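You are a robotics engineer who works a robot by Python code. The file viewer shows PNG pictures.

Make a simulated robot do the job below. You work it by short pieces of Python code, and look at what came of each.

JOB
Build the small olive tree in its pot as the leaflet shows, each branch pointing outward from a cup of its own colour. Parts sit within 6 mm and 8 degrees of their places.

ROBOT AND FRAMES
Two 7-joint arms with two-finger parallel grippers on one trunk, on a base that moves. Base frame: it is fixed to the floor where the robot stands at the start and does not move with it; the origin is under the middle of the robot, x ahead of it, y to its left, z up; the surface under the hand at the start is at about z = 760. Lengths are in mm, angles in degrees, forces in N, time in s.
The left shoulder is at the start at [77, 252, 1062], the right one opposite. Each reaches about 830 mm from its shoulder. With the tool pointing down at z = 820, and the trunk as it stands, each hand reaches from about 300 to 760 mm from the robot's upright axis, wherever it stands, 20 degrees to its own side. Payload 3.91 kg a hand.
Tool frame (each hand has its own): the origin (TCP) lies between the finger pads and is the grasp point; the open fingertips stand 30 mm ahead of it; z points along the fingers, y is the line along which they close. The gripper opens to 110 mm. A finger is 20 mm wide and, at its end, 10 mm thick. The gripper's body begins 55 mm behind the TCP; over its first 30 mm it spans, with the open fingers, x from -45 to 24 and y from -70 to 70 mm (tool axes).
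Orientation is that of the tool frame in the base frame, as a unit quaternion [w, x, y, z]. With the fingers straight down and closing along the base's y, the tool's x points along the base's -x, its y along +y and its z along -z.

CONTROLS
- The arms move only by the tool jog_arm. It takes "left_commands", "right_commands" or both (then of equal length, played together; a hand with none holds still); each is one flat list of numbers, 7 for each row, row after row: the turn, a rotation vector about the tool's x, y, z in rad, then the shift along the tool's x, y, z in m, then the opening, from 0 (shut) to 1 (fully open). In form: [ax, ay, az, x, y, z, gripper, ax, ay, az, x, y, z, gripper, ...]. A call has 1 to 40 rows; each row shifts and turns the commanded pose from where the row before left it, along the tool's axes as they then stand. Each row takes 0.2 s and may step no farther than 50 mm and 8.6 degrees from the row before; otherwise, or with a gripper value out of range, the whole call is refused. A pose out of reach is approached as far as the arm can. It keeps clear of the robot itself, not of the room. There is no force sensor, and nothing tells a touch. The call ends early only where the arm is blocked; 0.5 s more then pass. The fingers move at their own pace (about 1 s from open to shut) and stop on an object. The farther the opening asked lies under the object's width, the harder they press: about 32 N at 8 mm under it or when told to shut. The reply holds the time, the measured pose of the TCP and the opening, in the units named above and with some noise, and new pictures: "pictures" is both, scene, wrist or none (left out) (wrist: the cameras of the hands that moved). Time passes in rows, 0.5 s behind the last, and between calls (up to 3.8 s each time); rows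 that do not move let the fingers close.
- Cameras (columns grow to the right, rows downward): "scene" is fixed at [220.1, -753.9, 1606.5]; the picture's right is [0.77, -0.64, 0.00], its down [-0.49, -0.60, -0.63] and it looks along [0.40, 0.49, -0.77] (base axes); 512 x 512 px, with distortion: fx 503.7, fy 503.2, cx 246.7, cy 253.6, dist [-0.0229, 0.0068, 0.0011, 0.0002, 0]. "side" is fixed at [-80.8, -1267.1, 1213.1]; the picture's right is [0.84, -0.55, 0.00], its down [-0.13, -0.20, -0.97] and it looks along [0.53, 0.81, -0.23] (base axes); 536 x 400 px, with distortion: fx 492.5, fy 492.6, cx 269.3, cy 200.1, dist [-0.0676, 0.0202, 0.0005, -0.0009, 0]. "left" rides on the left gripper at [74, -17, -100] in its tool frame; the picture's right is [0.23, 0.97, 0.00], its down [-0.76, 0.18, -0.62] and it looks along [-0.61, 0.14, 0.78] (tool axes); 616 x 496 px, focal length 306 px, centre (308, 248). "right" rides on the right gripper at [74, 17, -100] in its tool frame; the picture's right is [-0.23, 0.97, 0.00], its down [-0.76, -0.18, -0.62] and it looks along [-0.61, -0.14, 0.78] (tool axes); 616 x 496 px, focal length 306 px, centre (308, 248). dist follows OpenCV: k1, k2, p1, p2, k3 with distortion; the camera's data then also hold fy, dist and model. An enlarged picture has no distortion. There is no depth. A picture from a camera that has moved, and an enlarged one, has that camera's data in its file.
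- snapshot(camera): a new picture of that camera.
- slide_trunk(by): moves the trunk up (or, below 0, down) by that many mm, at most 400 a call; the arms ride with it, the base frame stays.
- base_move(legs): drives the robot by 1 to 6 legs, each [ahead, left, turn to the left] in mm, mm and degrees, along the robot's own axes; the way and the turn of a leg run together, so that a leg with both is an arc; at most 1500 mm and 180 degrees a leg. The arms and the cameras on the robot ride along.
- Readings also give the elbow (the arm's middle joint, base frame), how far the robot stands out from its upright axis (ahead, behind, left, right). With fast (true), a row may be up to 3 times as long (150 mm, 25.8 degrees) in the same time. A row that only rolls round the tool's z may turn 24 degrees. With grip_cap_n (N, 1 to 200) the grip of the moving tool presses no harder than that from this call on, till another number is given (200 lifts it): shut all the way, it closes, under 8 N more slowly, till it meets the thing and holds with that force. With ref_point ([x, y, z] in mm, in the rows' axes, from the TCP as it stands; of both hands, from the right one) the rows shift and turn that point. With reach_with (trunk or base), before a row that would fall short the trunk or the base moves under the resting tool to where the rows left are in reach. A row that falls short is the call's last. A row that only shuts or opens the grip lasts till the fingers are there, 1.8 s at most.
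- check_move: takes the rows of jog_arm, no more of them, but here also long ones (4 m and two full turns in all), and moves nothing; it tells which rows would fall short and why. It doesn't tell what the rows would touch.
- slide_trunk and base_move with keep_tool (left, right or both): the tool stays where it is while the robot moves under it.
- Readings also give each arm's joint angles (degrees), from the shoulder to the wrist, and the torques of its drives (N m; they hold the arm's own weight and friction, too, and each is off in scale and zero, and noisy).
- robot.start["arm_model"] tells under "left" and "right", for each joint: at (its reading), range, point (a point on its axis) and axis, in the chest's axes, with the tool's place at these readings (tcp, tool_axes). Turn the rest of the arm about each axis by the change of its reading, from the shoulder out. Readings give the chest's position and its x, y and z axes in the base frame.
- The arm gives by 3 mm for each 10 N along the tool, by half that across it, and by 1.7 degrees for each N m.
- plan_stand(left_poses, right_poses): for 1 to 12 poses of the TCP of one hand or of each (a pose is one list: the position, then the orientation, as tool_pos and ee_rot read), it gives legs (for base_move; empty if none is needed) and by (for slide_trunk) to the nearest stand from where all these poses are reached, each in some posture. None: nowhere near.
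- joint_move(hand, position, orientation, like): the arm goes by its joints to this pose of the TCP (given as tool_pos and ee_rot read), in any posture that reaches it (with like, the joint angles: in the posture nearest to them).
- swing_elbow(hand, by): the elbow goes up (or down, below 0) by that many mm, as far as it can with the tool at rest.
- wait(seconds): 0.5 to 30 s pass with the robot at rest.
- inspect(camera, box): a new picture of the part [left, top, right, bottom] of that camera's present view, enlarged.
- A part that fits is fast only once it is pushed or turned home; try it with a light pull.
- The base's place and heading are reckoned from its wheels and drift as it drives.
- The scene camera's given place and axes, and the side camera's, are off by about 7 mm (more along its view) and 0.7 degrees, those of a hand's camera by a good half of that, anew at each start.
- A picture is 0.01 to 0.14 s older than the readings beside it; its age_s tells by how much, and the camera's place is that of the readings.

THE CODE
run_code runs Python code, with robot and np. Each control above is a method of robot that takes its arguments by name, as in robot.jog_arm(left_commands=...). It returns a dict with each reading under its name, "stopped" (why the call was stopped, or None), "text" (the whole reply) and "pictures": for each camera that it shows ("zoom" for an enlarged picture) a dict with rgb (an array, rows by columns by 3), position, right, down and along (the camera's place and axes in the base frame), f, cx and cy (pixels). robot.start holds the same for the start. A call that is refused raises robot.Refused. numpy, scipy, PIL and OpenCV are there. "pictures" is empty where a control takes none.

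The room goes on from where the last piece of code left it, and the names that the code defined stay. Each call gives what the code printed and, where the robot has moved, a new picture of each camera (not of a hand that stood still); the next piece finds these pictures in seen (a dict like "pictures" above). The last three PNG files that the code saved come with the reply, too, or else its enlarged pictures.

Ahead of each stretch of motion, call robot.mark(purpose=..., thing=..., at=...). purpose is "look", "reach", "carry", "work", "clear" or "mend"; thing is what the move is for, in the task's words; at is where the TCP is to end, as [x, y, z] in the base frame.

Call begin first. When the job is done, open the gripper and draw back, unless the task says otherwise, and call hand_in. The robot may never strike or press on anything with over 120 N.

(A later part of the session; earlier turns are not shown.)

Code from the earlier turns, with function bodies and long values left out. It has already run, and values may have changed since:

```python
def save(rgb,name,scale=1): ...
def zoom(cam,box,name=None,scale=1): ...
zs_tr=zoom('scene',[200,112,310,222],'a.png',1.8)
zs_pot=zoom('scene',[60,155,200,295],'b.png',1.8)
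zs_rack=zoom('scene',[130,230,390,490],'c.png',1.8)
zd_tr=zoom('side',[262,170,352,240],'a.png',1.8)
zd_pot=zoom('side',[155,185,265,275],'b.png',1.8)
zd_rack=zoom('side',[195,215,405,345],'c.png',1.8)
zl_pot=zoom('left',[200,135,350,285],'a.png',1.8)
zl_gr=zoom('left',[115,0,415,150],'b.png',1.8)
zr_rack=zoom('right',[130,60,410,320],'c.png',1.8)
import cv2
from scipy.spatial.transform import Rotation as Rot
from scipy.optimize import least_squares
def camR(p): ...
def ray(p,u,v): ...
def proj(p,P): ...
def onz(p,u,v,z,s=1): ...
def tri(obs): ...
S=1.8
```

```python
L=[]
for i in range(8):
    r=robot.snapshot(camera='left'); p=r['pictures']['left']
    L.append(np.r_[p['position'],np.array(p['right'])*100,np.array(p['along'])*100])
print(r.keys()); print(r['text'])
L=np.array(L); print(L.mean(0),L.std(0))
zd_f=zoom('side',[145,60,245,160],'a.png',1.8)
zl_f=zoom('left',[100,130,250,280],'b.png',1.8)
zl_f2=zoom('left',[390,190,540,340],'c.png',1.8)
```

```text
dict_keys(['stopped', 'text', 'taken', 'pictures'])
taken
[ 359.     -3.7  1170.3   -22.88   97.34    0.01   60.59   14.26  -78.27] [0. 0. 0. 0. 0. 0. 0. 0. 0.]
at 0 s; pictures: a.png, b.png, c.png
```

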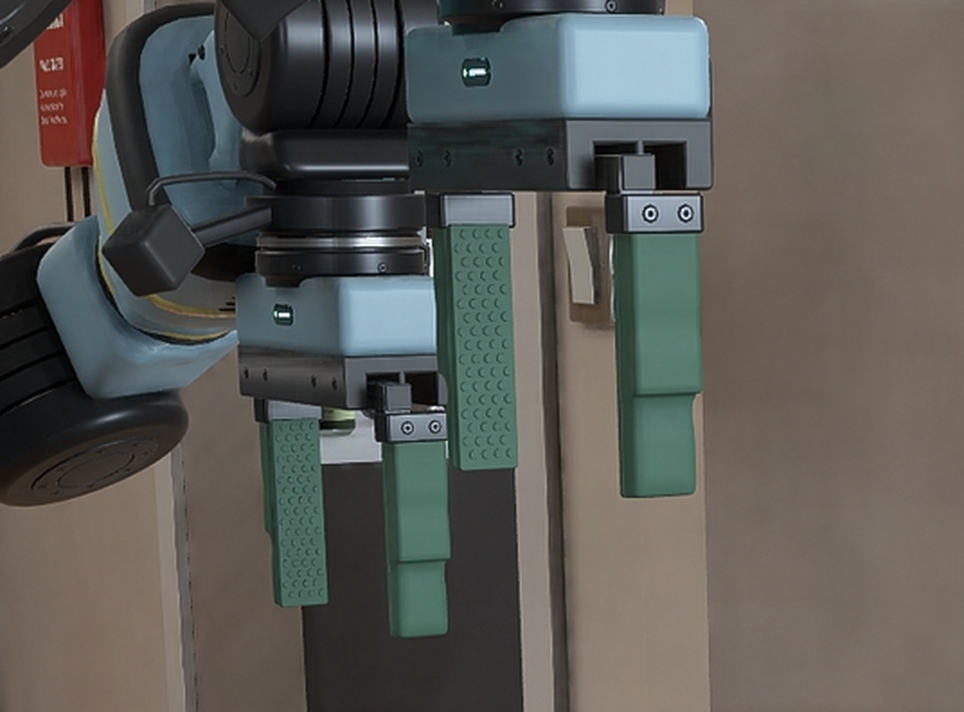

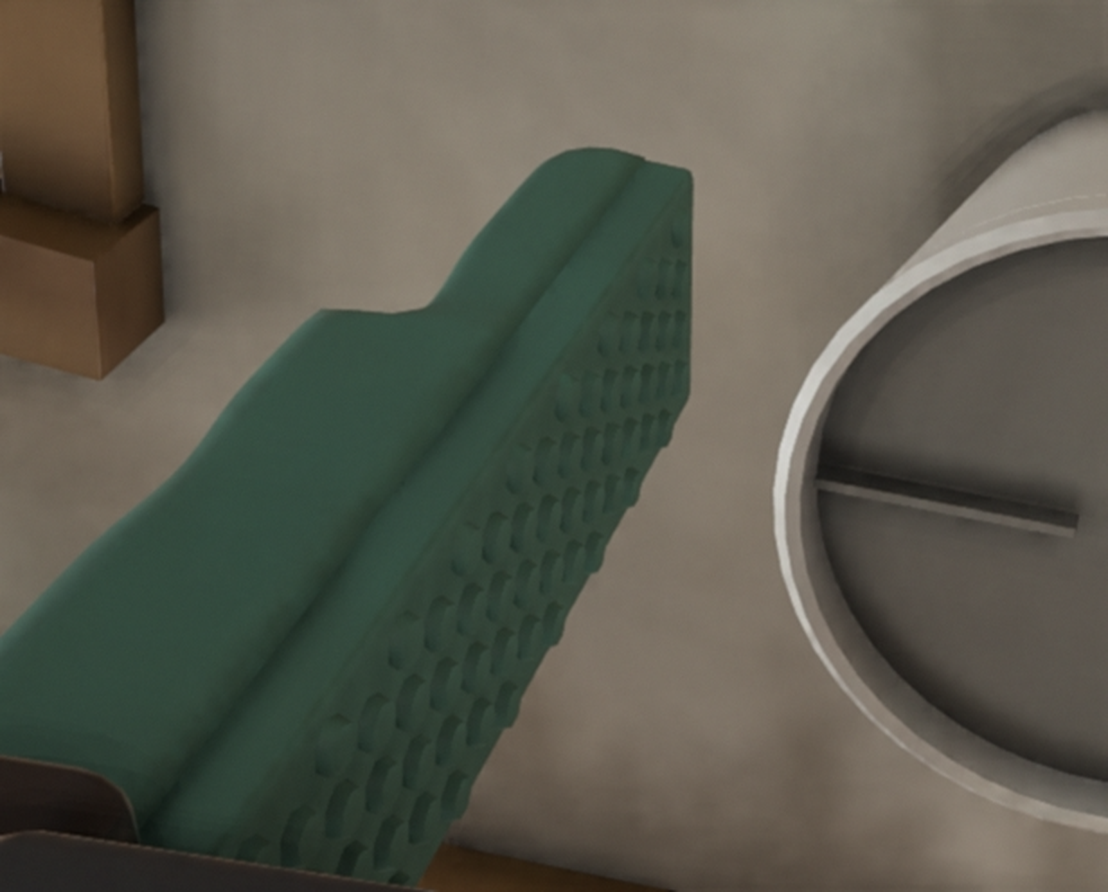

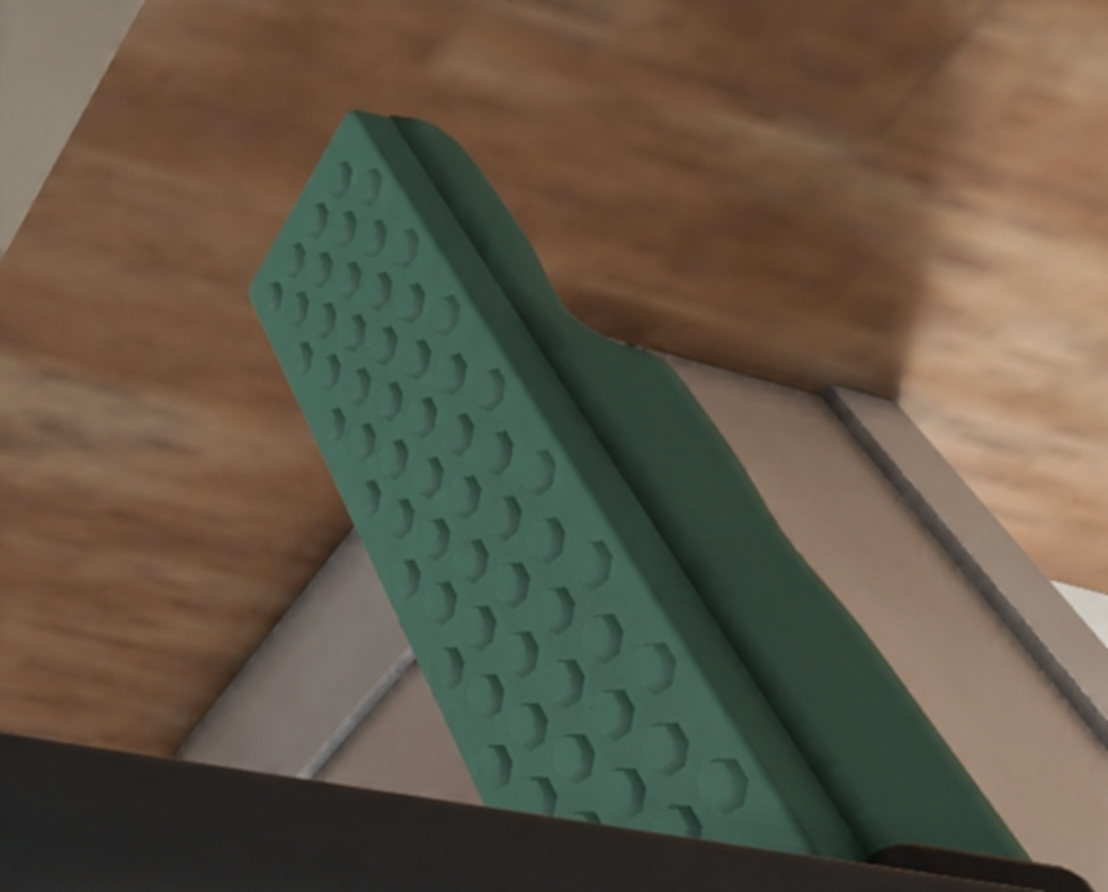

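```python
zr_f=zoom('right',[130,170,280,320],'a.png',1.8)
zr_f2=zoom('right',[395,10,616,230],'b.png',1.8)
zl_rk=zoom('left',[0,0,200,260],'c.png',1.8)
```

```text
at 0 s; pictures: a.png, b.png, c.png
```

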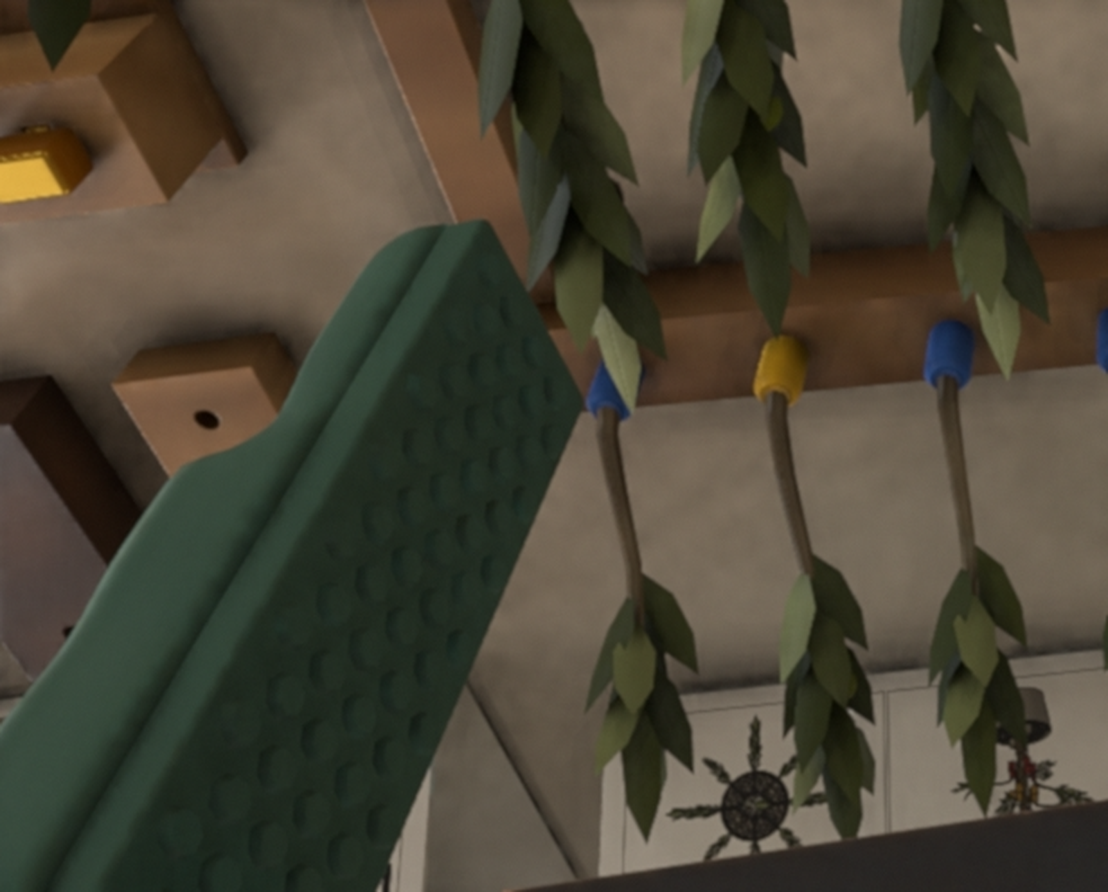

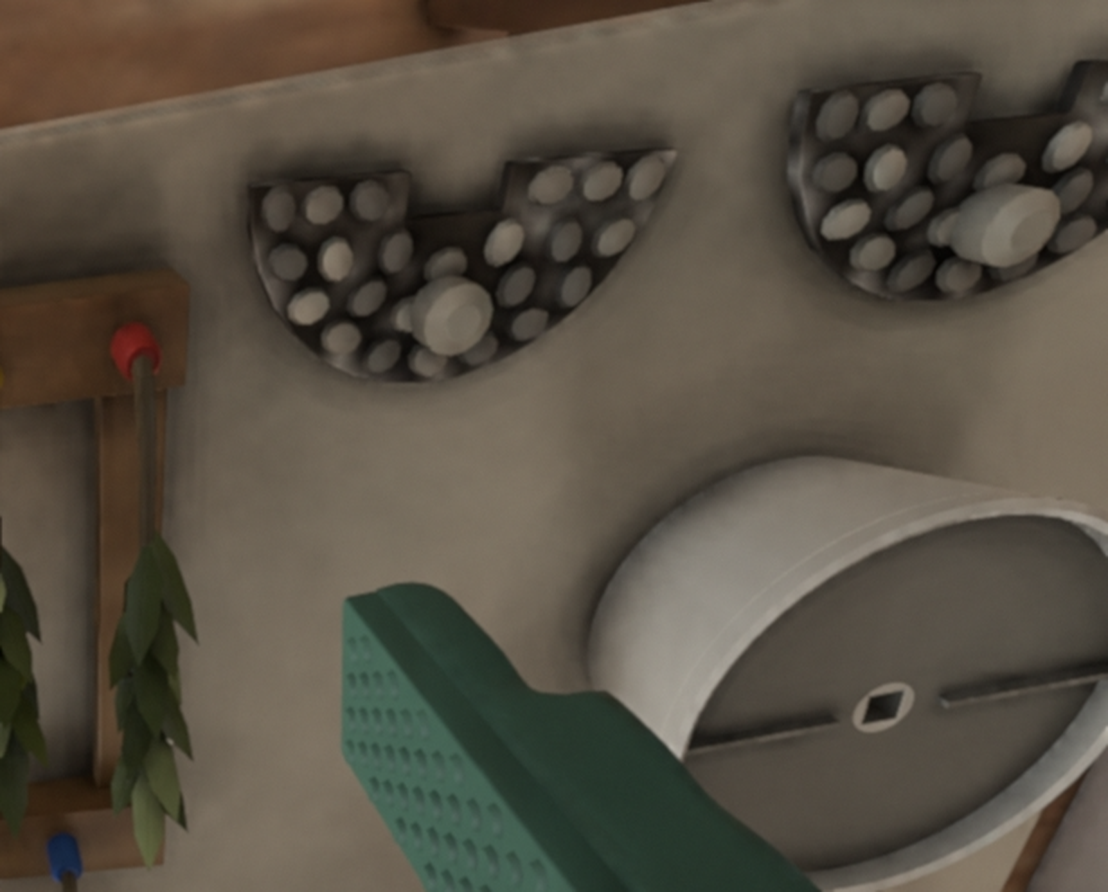

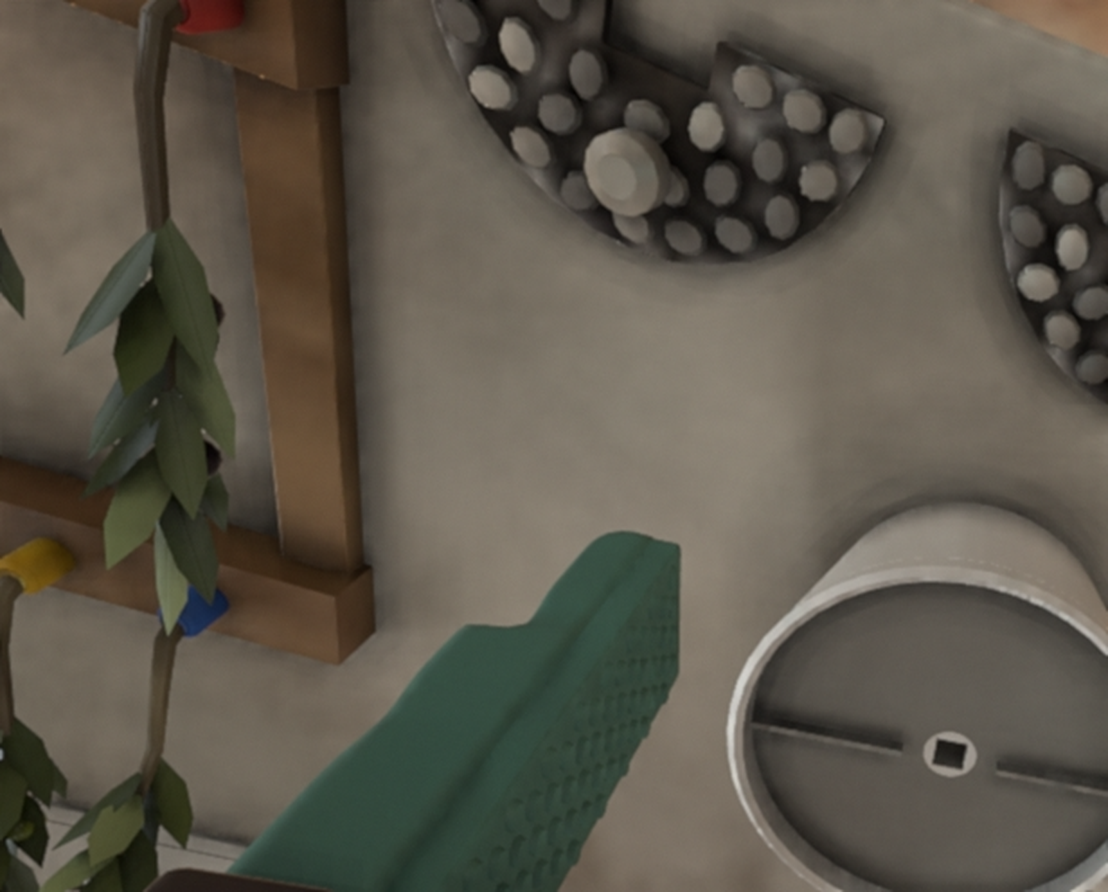

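```python
zs_k1=zoom('scene',[95,265,185,355],'a.png',1.8)
zs_k2=zoom('scene',[195,405,285,495],'b.png',1.8)
zd_k2=zoom('side',[225,265,315,335],'c.png',1.8)
```

```text
at 0 s; pictures: a.png, b.png, c.png
```

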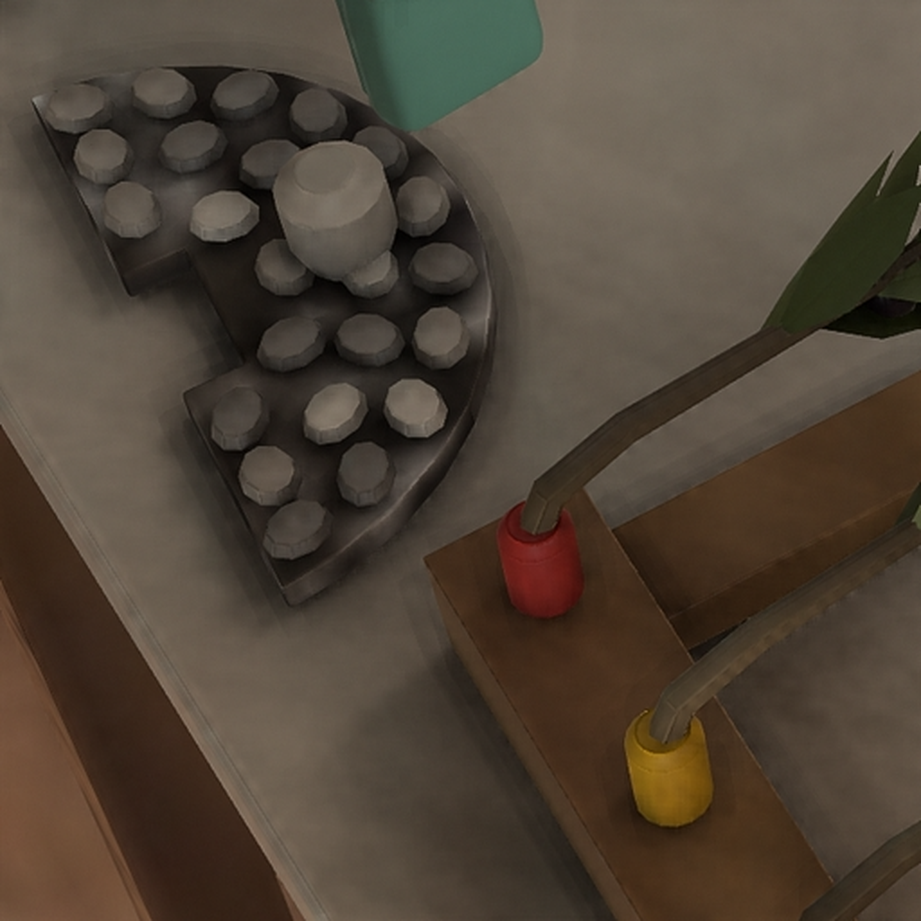

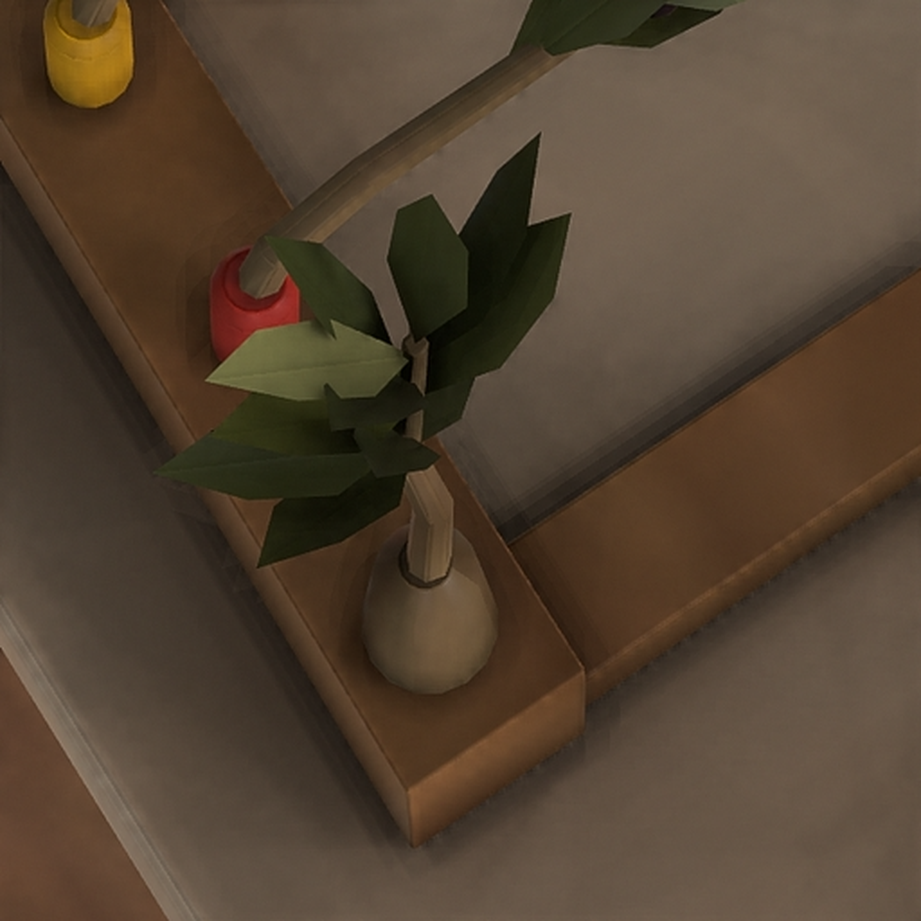

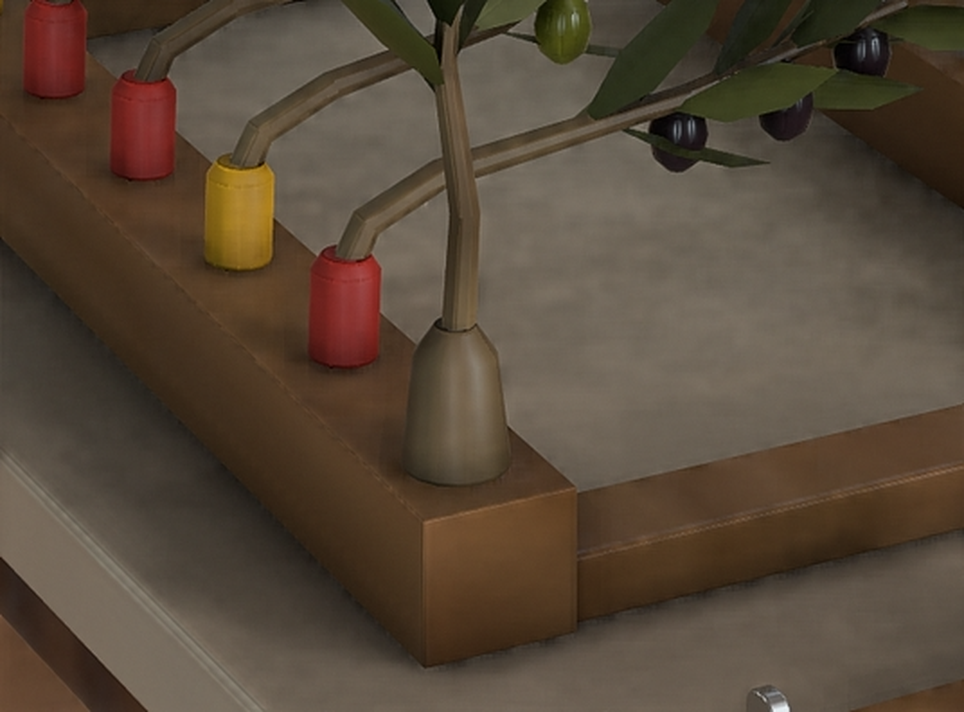

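```python
def q2R(q): return Rot.from_quat([q[1],q[2],q[3],q[0]]).as_matrix()
def R2q(R):
    q=Rot.from_matrix(R).as_quat(); return [float(q[3]),float(q[0]),float(q[1]),float(q[2])]
st=robot.start
for z in (zs_tr,zs_pot,zs_rack,zs_k1,zs_k2): z['cam']='scene'
for z in (zd_tr,zd_pot,zd_rack,zd_f,zd_k2): z['cam']='side'
for z in (zl_pot,zl_gr,zl_f,zl_f2,zl_rk): z['cam']='left'
for z in (zr_rack,zr_f,zr_f2): z['cam']='right'
for k,z in st['pictures'].items(): z['cam']=k
def zoom(cam,box,name=None,scale=1.8):
    p=robot.inspect(camera=cam,box=[float(b) for b in box])['pictures']['zoom']; p['cam']=cam
    if name: save(p['rgb'],name,scale)
    return p
CAMS=['scene','side','left','right']
DEL={c:np.zeros(6) for c in CAMS}
def corr(p,D=None):
    D=DEL if D is None else D
    d=D[p['cam']]; R=camR(p)
    R2=Rot.from_rotvec(np.radians(d[:3])).as_matrix().T@R
    q=dict(p); q['position']=np.array(p['position'])+R.T@d[3:]; q['right'],q['down'],q['along']=R2
    return q
OBS={}   # name -> list of (pic,u,v,sigma_px) in native px
KNOWN=[] # (P,pic,u,v,sigma_px)
def ob(n,p,u,v,s=S,sg=1.5): OBS.setdefault(n,[]).append((p,u/s,v/s,sg/s))
def kn(P,p,u,v,s=S,sg=3): KNOWN.append((np.array(P,float),p,u/s,v/s,sg/s))
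def obs(n,*l,sg=1.5):
    for p,u,v in l: ob(n,p,u,v,S,sg)
obs('pot',(zs_pot,582,259),(zd_pot,599,173),(zl_pot,565,505),(zr_f2,883,707),sg=1)
obs('knobA',(zs_pot,209,492),(zd_pot,238,345),(zl_gr,823,391),(zr_f2,1030,228),sg=2)
obs('knobB',(zs_k1,324,168),(zd_pot,405,475),(zl_gr,238,189),(zr_f2,462,322),sg=2)
for n,a,b in [('Y',(197,107),(250,187)),('T',(354,244),(374,233)),('B',(522,390),(509,281)),('R',(703,549),(658,335))]:
    obs('top'+n,(zs_tr,*a),(zd_tr,*b))
for i,(a,b,c) in enumerate([((65,319),(79,242),(919,125)),((109,390),(112,273),(787,141)),((156,466),(150,306),(657,157)),((206,547),(190,342),(529,173)),((260,635),(233,381),(403,189)),((318,726),(281,425),(280,205))]):
    obs('n%d'%i,(zs_rack,*a),(zd_rack,*b),(zr_rack,*c),sg=2)
obs('k1',(zs_k2,409,790),(zd_k2,423,520),(zr_rack,114,177))
obs('k2',(zs_k2,584,668),(zd_k2,577,487))
obs('k1b',(zs_k2,415,848),(zd_k2,425,667))
obs('k3',(zs_k1,424,557),(zd_pot,432,577),(zr_f2,188,285))
obs('k4',(zr_f2,184,384),(zl_rk,299,89))
obs('k5',(zs_rack,388,131),(zl_f,101,378),(zr_f2,163,863))
obs('k6',(zs_rack,342,152),(zl_rk,336,595))
obs('k7',(zs_rack,783,612),(zd_rack,780,412))
obs('k8',(zs_rack,728,645),(zd_rack,722,428))
obs('f0',(zs_rack,408,183),(zr_rack,858,552),sg=2)
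obs('f1',(zs_rack,460,246),(zr_rack,757,562),(zl_rk,35,565),sg=2)
obs('f2',(zs_rack,515,314),(zr_rack,656,571),sg=2)
obs('f3',(zs_rack,573,385),(zr_rack,558,581),sg=2)
obs('f4',(zs_rack,636,461),(zr_rack,461,589),(zd_rack,634,325),sg=2)
obs('f5',(zs_rack,702,545),(zd_rack,697,364),sg=2)
obs('gA1',(zs_pot,122,621),(zd_pot,143,437),(zl_gr,822,210),(zr_f2,980,73),sg=3)
obs('gB1',(zs_k1,32,97),(zd_pot,237,506),(zl_gr,528,129),(zr_f2,677,150),sg=3)
def tp(h,P,r=st): return np.array(r[h+'_tool_pos'])+q2R(r[h+'_ee_rot'])@np.array(P,float)
kn(tp('left',[10,-55,30]),zl_f,692,173,sg=6);kn(tp('left',[-10,-55,30]),zl_f,689,398,sg=6)
kn(tp('left',[10,55,30]),zl_f2,355,110,sg=6);kn(tp('left',[-10,55,30]),zl_f2,249,293,sg=6)
kn(tp('right',[10,-55,30]),zr_f,486,220,sg=6);kn(tp('right',[-10,-55,30]),zr_f,584,403,sg=6)
kn(tp('right',[10,55,30]),zr_f2,344,600,sg=5);kn(tp('right',[-10,55,30]),zr_f2,343,750,sg=5)
kn(tp('left',[10,55,30]),zd_f,280,605);kn(tp('left',[-10,55,30]),zd_f,327,603)
kn(tp('right',[10,55,30]),zd_f,461,470);kn(tp('right',[-10,55,30]),zd_f,517,467)
PT={}
EXTRA=[]
def ba(verbose=True):
    names=[n for n in OBS if len(OBS[n])>=2]
    X0=np.array([tri([(corr(p),u,v,1) for p,u,v,_ in OBS[n]])[0] for n in names])
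    sig={'scene':[.5]*3+[6,6,10],'side':[.5]*3+[6,6,10],'left':[.3]*3+[3,3,3],'right':[.3]*3+[3,3,3]}
    def un(x): return {c:x[6*i:6*i+6] for i,c in enumerate(CAMS)},x[24:].reshape(-1,3)
    def res(x,lab=None):
        D,X=un(x); out=[]; cache={}
        def cp(p):
            if id(p) not in cache: cache[id(p)]=corr(p,D)
            return cache[id(p)]
        for c in CAMS: out.append(D[c]/sig[c])
        for n,P in zip(names,X):
            for p,u,v,sg in OBS[n]:
                e=(proj(cp(p),P)-[u,v])/sg; out.append(e)
                if lab is not None: lab.append((n,p['cam'],e))
        for P,p,u,v,sg in KNOWN:
            e=(proj(cp(p),P)-[u,v])/sg; out.append(e)
            if lab is not None: lab.append(('known',p['cam'],e))
        PP=dict(zip(names,X))
        for f in EXTRA: out.append(np.atleast_1d(f(PP)))
        return np.concatenate(out)
    x0=np.r_[np.concatenate([DEL[c] for c in CAMS]),X0.ravel()]
    s=least_squares(res,x0,loss='soft_l1',f_scale=2.0)
    D,X=un(s.x); DEL.update({c:D[c].copy() for c in CAMS}); PT.update(dict(zip(names,X)))
    lab=[]; r=res(s.x,lab)
    C=np.linalg.inv(s.jac.T@s.jac); sd=np.sqrt(np.diag(C))
    if verbose:
        print('rms',np.sqrt(np.mean(r**2)))
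        for i,c in enumerate(CAMS): print(c,DEL[c],'+-',sd[6*i:6*i+6])
        for l in lab:
            if np.abs(l[2]).max()>2: print('  big',l)
    return dict(zip(names,sd[24:].reshape(-1,3)))
sd=ba()
for n in PT: print(n,PT[n],sd[n])
```

```text
rms 0.5691934735088193
scene [ 0.87 -0.32  0.39  6.63 -0.45 18.79] +- [0.2  0.18 0.16 2.99 3.18 3.09]
side [ 0.26 -0.57  0.19 -0.03  6.93  2.58] +- [0.14 0.11 0.18 2.28 2.94 5.13]
left [-0.02 -0.03 -0.01 -3.43 -2.3   2.87] +- [0.22 0.2  0.14 0.65 0.65 0.56]
right [ 0.01 -0.   -0.08 -1.39 -1.3   1.25] +- [0.18 0.13 0.1  0.53 0.58 0.68]
  big ('pot', 'side', array([ 2.38, -0.19]))
  big ('knobA', 'scene', array([-2.8 , -0.34]))
pot [570.32   2.78 850.53] [1.25 0.86 1.36]
knobA [439.69  46.25 793.08] [1.12 1.18 1.69]
knobB [ 426.65 -127.84  793.89] [1.03 0.84 1.51]
topY [838.15  83.34 861.13] [2.49 2.64 2.1 ]
topT [832.9    4.83 860.45] [2.42 2.31 2.05]
topB [827.28 -74.1  860.53] [2.38 2.05 2.01]
topR [ 821.71 -153.3   860.16] [2.37 1.85 2.  ]
n0 [ 409.27 -235.69  800.14] [1.18 1.   1.98]
n1 [ 403.36 -286.8   800.04] [1.18 0.95 1.95]
n2 [ 397.7  -338.21  800.07] [1.19 0.98 1.94]
n3 [ 391.9  -389.61  800.19] [1.21 1.06 1.93]
n4 [ 385.99 -441.25  800.31] [1.24 1.19 1.93]
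n5 [ 380.63 -492.39  799.97] [1.29 1.37 1.96]
k1 [ 356.8  -559.57  789.74] [1.3  1.54 1.9 ]
k2 [ 388.   -562.93  789.37] [1.32 1.58 1.91]
k1b [ 356.67 -559.97  760.73] [1.37 1.6  2.01]
k3 [ 395.39 -215.32  791.02] [1.03 0.78 1.69]
k4 [ 426.37 -218.46  789.37] [1.14 0.79 1.91]
k5 [ 623.41 -240.99  790.98] [1.7  0.95 2.11]
k6 [ 592.46 -236.92  790.86] [1.64 1.11 2.14]
k7 [ 583.87 -586.11  790.83] [1.89 1.93 2.22]
k8 [ 553.84 -580.62  788.42] [1.8  1.9  2.19]
f0 [ 603.84 -283.29  799.68] [2.3  1.29 3.32]
f1 [ 597.63 -334.95  801.57] [1.75 1.14 2.31]
f2 [ 591.67 -386.43  800.81] [2.12 1.29 3.05]
f3 [ 585.79 -437.44  801.56] [2.05 1.39 2.92]
f4 [ 580.52 -488.73  800.45] [1.77 1.53 2.09]
f5 [ 575.06 -540.23  799.67] [1.97 1.92 2.32]
gA1 [396.61  34.97 768.64] [1.14 1.32 1.92]
gB1 [396.72 -53.69 767.78] [1.1  1.08 1.77]
at 0 s; pictures: none, as the robot has not moved
```

```python
def T2(*l,s=S): 
    X,e=tri([(corr(p),u,v,s) for p,u,v in l]); return X
def Z(p,u,v,z,s=S): return onz(corr(p),u,v,z,s)
for n,t,prs in [('Y','topY',[((106,165),(168,252)),((181,235),(228,275))]),('B','topB',[((435,499),(430,367)),((584,515),(561,376)),((605,419),(586,345)),((461,403),(454,336))]),('R','topR',[((612,662),(577,424)),((767,677),(714,434)),((785,575),(737,400)),((632,559),(596,391))])]:
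    for a,b in prs:
        X=T2((zs_tr,*a),(zd_tr,*b)); d=X-PT[t]; print(n,d,np.hypot(*d[:2]),np.degrees(np.arctan2(d[1],d[0])))
print('stand corner',T2((zs_tr,57,272),(zd_tr,118,378)),T2((zs_tr,63,345),(zd_tr,118,459)))
print('stand other', Z(zs_tr,694,871,790.5))
# square of trunk top
for nm,cs in [('T',[(326,241),(355,227),(382,248),(353,262)]),('R',[(672,546),(704,531),(734,553),(702,568)]),('B',[(492,387),(521,372),(551,393),(522,408)]),('Y',[(170,105),(199,92),(225,109),(196,124)])]:
    P=np.array([Z(zs_tr,u,v,860.5) for u,v in cs]); d=np.roll(P,-1,0)-P; print(nm,np.linalg.norm(d,axis=1),np.degrees(np.arctan2(d[:,1],d[:,0])))
P=np.array([Z(zs_tr,u,v,843) for u,v in [(748,674),(769,665),(788,680),(767,690)]]); d=np.roll(P,-1,0)-P; print('cup',np.linalg.norm(d,axis=1),np.degrees(np.arctan2(d[:,1],d[:,0])))
P=np.array([Z(zl_pot,u,v,850.5) for u,v in [(542,478),(596,486),(588,532),(534,523)]]); d=np.roll(P,-1,0)-P; print('pot',P.mean(0),np.linalg.norm(d,axis=1),np.degrees(np.arctan2(d[:,1],d[:,0])))
def mmpx(p,P,s=S): return ((np.array(P)-corr(p)['position'])@camR(p)[2])/p['f']/s
for n,w0,w1 in [('topY',69,77),('topT',84,93),('topB',69,79),('topR',85,96)]: print(n,w0*mmpx(zd_tr,PT[n]),w1*mmpx(zd_tr,PT[n]))
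print('cup dia',58*mmpx(zd_tr,PT['topB']),'h',80*mmpx(zd_tr,PT['topB'])/.97)
print('collar',71*mmpx(zd_k2,PT['n5']),'h',106*mmpx(zd_k2,PT['n5'])/.93, 'stem',30*mmpx(zd_k2,PT['n5']))
print('knob',64*mmpx(zd_pot,PT['knobB']))
print('rib',T2((zl_pot,480,503),(zd_pot,622,170)),T2((zl_pot,645,538),(zd_pot,583,150)),T2((zl_pot,887,582),(zd_pot,520,122)))
print('rib',Z(zl_pot,221,455,856),Z(zl_pot,887,582,856))
za=zoom('scene',[405,225,450,270],'a.png'); zb=zoom('scene',[470,235,512,277],'b.png'); zc=zoom('side',[255,225,345,305],'c.png')
```

```text
Y [-18.26  22.08 -24.04] 28.653994722756654 129.58359020151065
Y [-21.97 -19.3  -23.63] 29.244440068449872 -138.70769816291164
B [-28.84   1.74 -23.57] 28.896303471996113 176.5524491059537
B [ -2.24 -29.23 -23.63] 29.317271727027126 -94.37979336484699
B [ 28.42  -2.63 -23.51] 28.54568282775174 -5.2875335857749635
B [  1.42  28.43 -23.18] 28.461731666435014 87.14163559678785
R [-29.36   0.82 -22.91] 29.37272461018393 178.39100988609175
R [ -2.17 -29.07 -23.31] 29.147073647387955 -94.26896110873092
R [ 28.13  -3.11 -22.97] 28.302817164525916 -6.31441689739538
R [  0.49  28.19 -22.86] 28.195598827680513 89.01171525908698
stand corner [812.15 124.82 790.43] [812.65 125.76 761.57]
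stand other [ 789.24 -190.27  790.5 ]
T [10.27 12.29 10.22 12.25] [ -1.79 -91.12 177.98  89.13]
R [10.41 11.43 10.36 11.4 ] [ -5.56 -89.16 174.23  91.1 ]
B [10.16 11.99 10.11 11.95] [ -1.37 -88.   178.39  92.25]
Y [10.36 11.46 10.9  12.17] [  -2.45  -86.53 -178.5    90.69]
cup [6.57 7.34 6.77 7.61] [ -8.75 -90.77 173.77  87.5 ]
pot [570.38   2.81 850.5 ] [11.13 11.6  11.36 11.33] [  93.21    1.89  -88.24 -179.33]
topY 23.015777531207043 25.684273476854237
topT 26.9000395951304 29.782186694608658
topB 21.16720788235825 24.23491916965655
topR 24.92936583069823 28.155519055847414
cup dia 17.792725466330126 h 25.30071164782101
collar 13.87593552151594 h 22.27546820052536 stem 5.863071347119411
knob 21.320103526623654
rib [570.45 -14.22 855.26] [571.43  20.04 855.62] [570.25  71.5  856.55]
rib [570.69 -66.11 856.  ] [570.28  71.68 856.  ]
at 0 s; pictures: a.png, b.png, c.png
```

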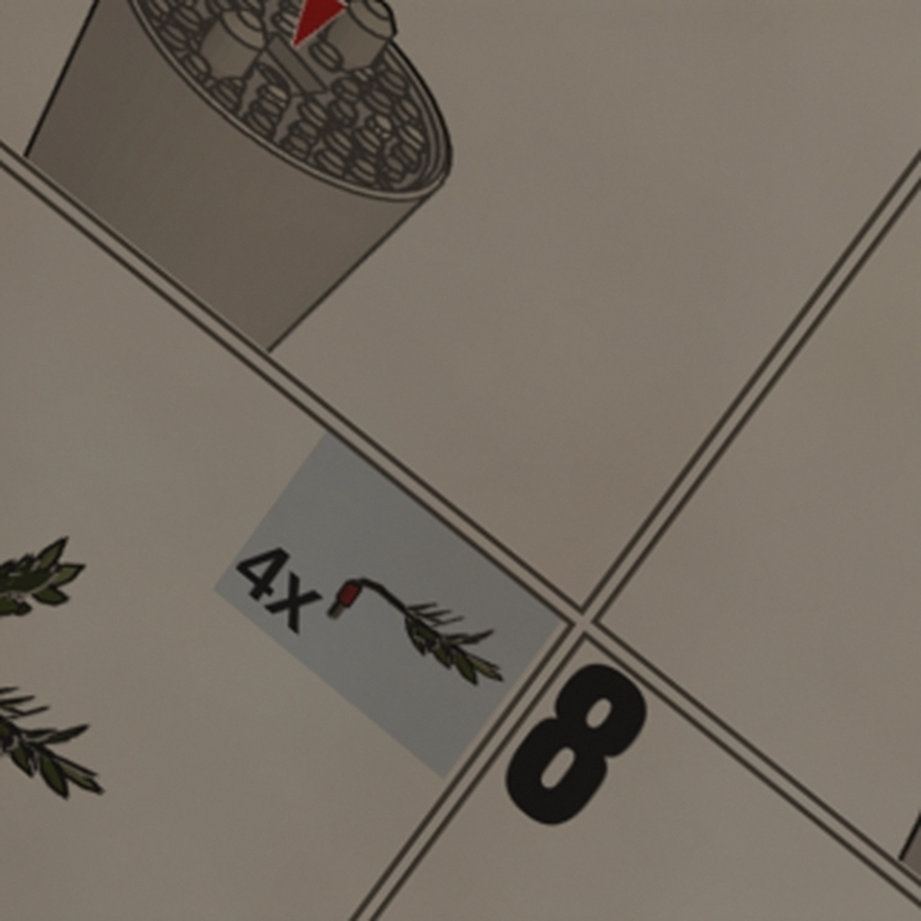

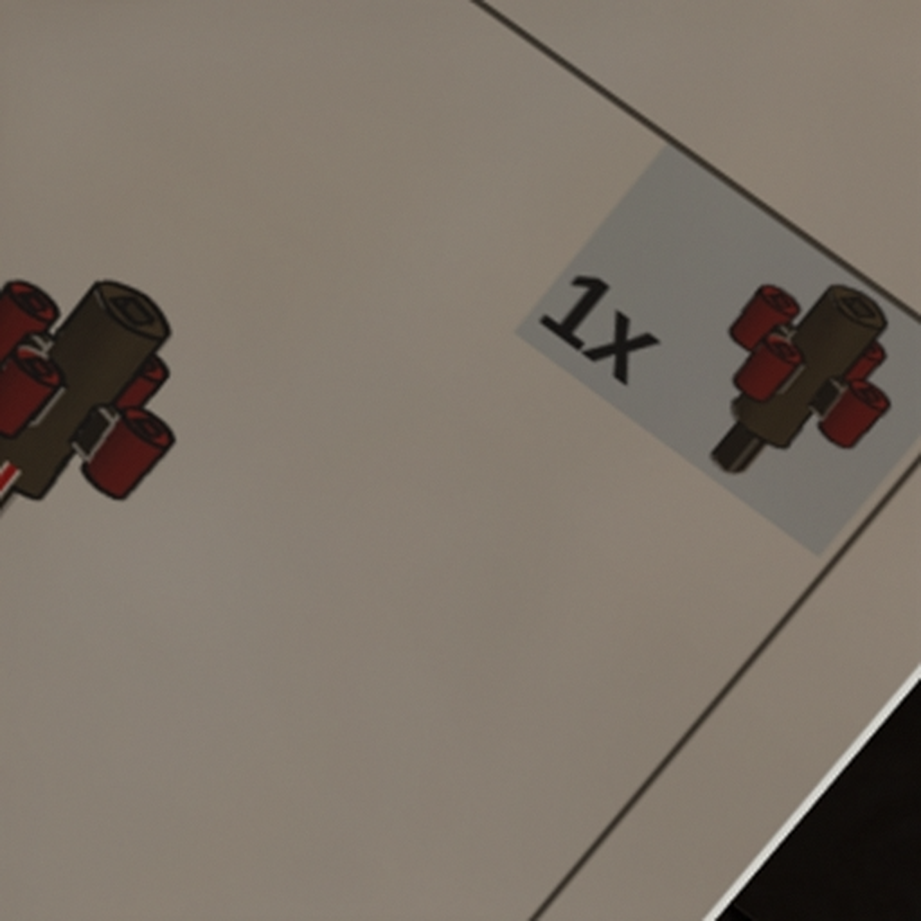

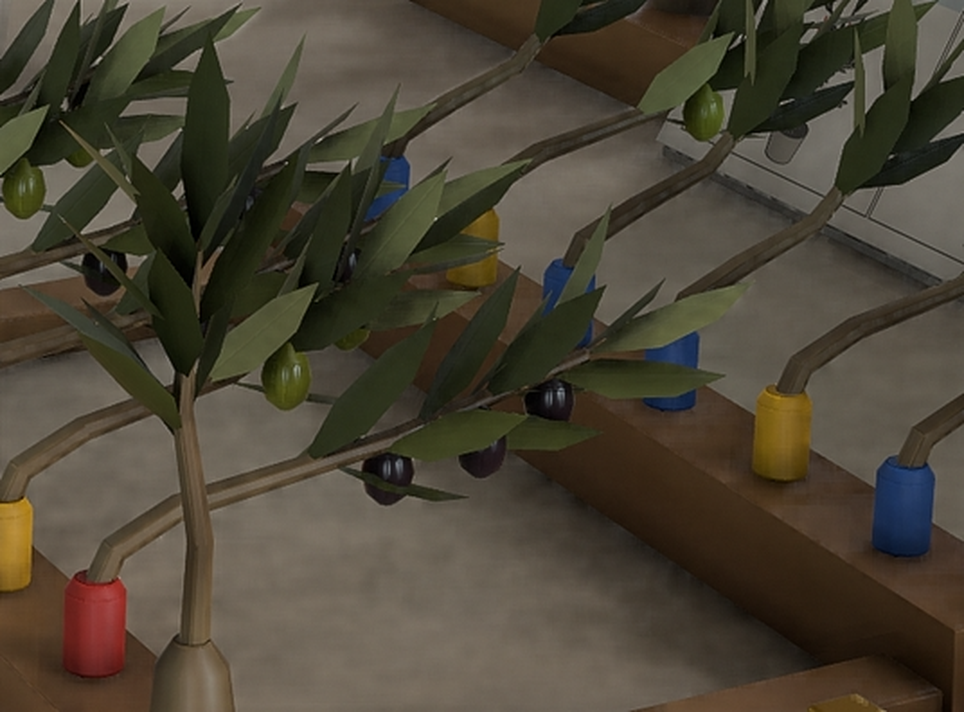

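```python
RK=np.radians(-6.4); eR=np.array([np.cos(RK),np.sin(RK),0]); eT=np.array([-np.sin(RK),np.cos(RK),0])
def onplane(p,u,v,P0,n,s=S):
    o,d=ray(corr(p),u/s,v/s); return o+d*((P0-o)@n)/(d@n)
def prof(p,pts,c):
    P0=np.array([PT[c][0],PT[c][1],790.5])
    return np.array([[(X-P0)@eR,X[2]-790.5] for X in [onplane(p,u,v,P0,eT) for u,v in pts]])
print('red stem',prof(zc,[(96,577),(112,550),(175,512),(320,463),(480,398),(590,352)],'n5').round(0).tolist())
print('red leaves',prof(zc,[(438,310),(518,268),(605,286),(662,280),(750,285),(725,377),(610,207),(388,505),(484,478),(465,497)],'n5').round(0).tolist())
print('yel stem',prof(zd_rack,[(638,303),(646,288),(675,268),(733,243)],'f4').round(0).tolist())
print('yel leaves',prof(zd_rack,[(782,203),(780,160),(804,135),(842,140),(870,147),(765,262)],'f4').round(0).tolist())
print('blue stem',prof(zd_rack,[(700,341),(708,323),(790,265)],'f5').round(0).tolist())
print('blue leaves',prof(zd_rack,[(803,180),(826,150),(880,150),(905,187),(868,230)],'f5').round(0).tolist())
obs('sprig',(zs_k2,426,570),(zd_k2,458,326),sg=3); obs('sprigtop',(zs_k2,416,345),(zc,198,255),sg=4)
print('sprig',T2((zs_k2,426,570),(zd_k2,458,326)),T2((zs_k2,416,345),(zc,198,255)), 'top leaf',T2((zs_k2,429,195),(zc,210,35)))
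print('sprig dia',108*mmpx(zd_k2,PT['k1']),85*mmpx(zd_k2,PT['k1']))
sc=st['pictures']['scene']; sdp=st['pictures']['side']
print('leaflet TL',T2((sc,346,110),(sdp,363,147.5),s=1),'BL',Z(sc,280,231,761,1),'BR',T2((sc,422,371),(sdp,425,293),s=1),Z(sc,422,371,761,1))
print('table corner',Z(st['pictures']['left'],460,72,760.5,1),Z(zs_tr,482,114,760.5),Z(sc,150,352,760.5,1),Z(st['pictures']['right'],300,56,760.5,1))
zk=zoom('scene',[0,330,182,512],'a.png'); zk2=zoom('side',[0,250,200,400],'b.png')
```

```text
red stem [[1.0, 21.0], [5.0, 27.0], [20.0, 33.0], [57.0, 38.0], [98.0, 46.0], [127.0, 52.0]]
red leaves [[87.0, 69.0], [108.0, 76.0], [131.0, 68.0], [147.0, 67.0], [171.0, 61.0], [165.0, 39.0], [132.0, 87.0], [74.0, 24.0], [99.0, 26.0], [94.0, 22.0]]
yel stem [[2.0, 21.0], [6.0, 28.0], [23.0, 35.0], [56.0, 42.0]]
yel leaves [[85.0, 58.0], [83.0, 81.0], [97.0, 92.0], [120.0, 86.0], [138.0, 80.0], [76.0, 29.0]]
blue stem [[1.0, 20.0], [5.0, 28.0], [51.0, 49.0]]
blue leaves [[56.0, 90.0], [69.0, 102.0], [100.0, 98.0], [117.0, 77.0], [96.0, 59.0]]
sprig [ 373.71 -544.26  817.91] [ 375.85 -543.03  902.81] top leaf [ 379.27 -543.06  949.63]
sprig dia 19.69306566669652 15.499172052492629
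leaflet TL [ 909.34 -219.9  1027.07] BL [ 772.82 -200.34  761.  ] BR [ 734.08 -618.93  765.53] [ 739.5  -620.02  761.  ]
table corner [378.93 179.19 760.5 ] [990.79 134.14 760.5 ] [ 383.31 -272.55  760.5 ] [ 345.58 -325.88  760.5 ]
at 0 s; pictures: a.png, b.png
```

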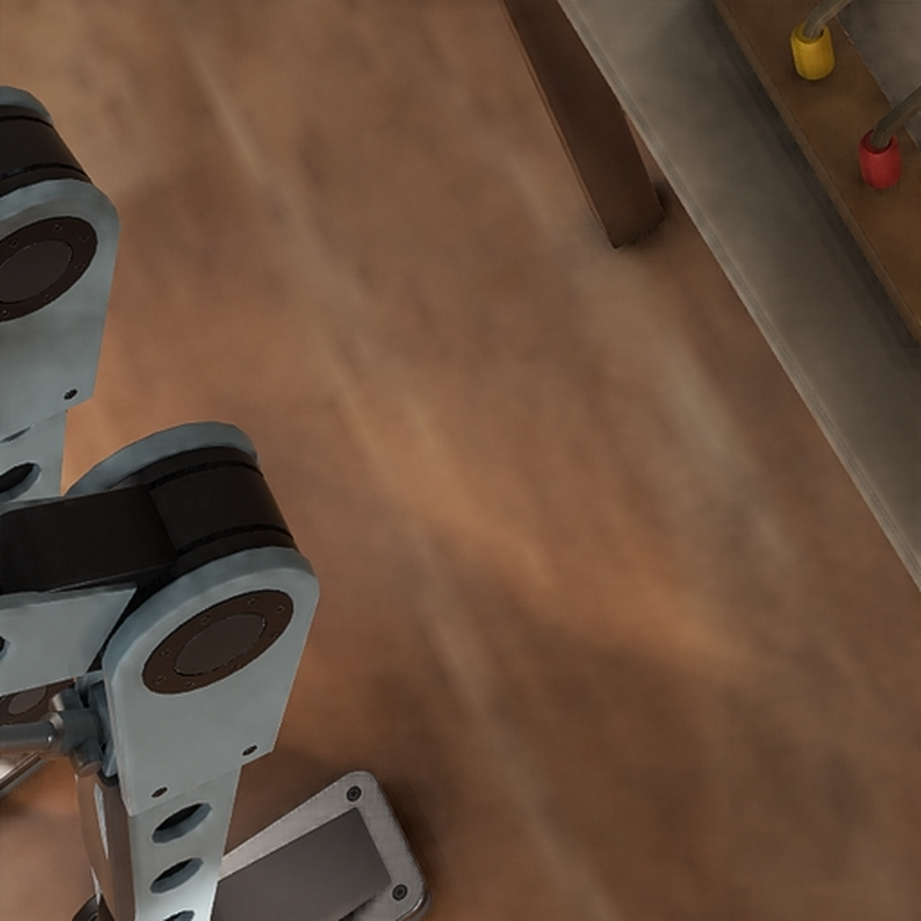

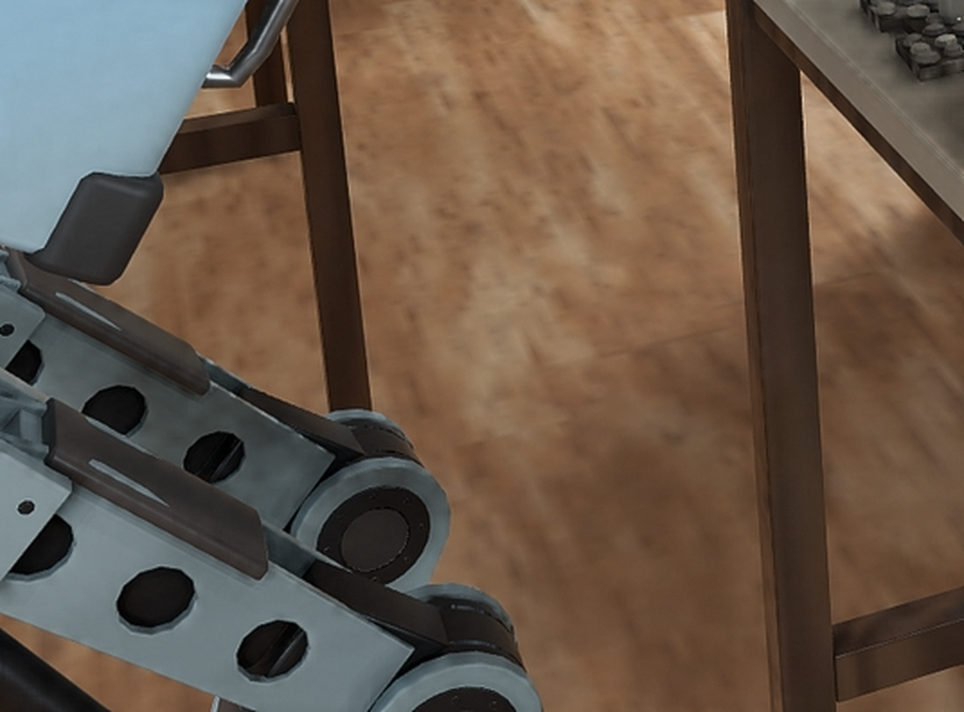

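```python
zg1=zoom('scene',[20,60,190,290],'a.png'); zg2=zoom('side',[110,0,260,160],'b.png'); zg3=zoom('side',[0,0,268,200],'c.png')
print('knee',T2((zk,32,270),(zk2,375,537)),'toe',Z(zk,360,775,25),Z(zk,428,905,25),'leg',Z(zk,615,248,0),Z(zk,665,215,0))
print('belly',onplane(zk2,160,178,np.array([0,0,0.]),np.array([0,1.,0])))
```

```text
knee [116.27  66.5  439.84] toe [ 97.38 -73.78  25.  ] [  95.08 -162.6    25.  ] leg [386.74 136.77   0.  ] [425.93 136.16   0.  ]
belly [ 19.5    0.   721.41]
at 0 s; pictures: a.png, b.png, c.png
```

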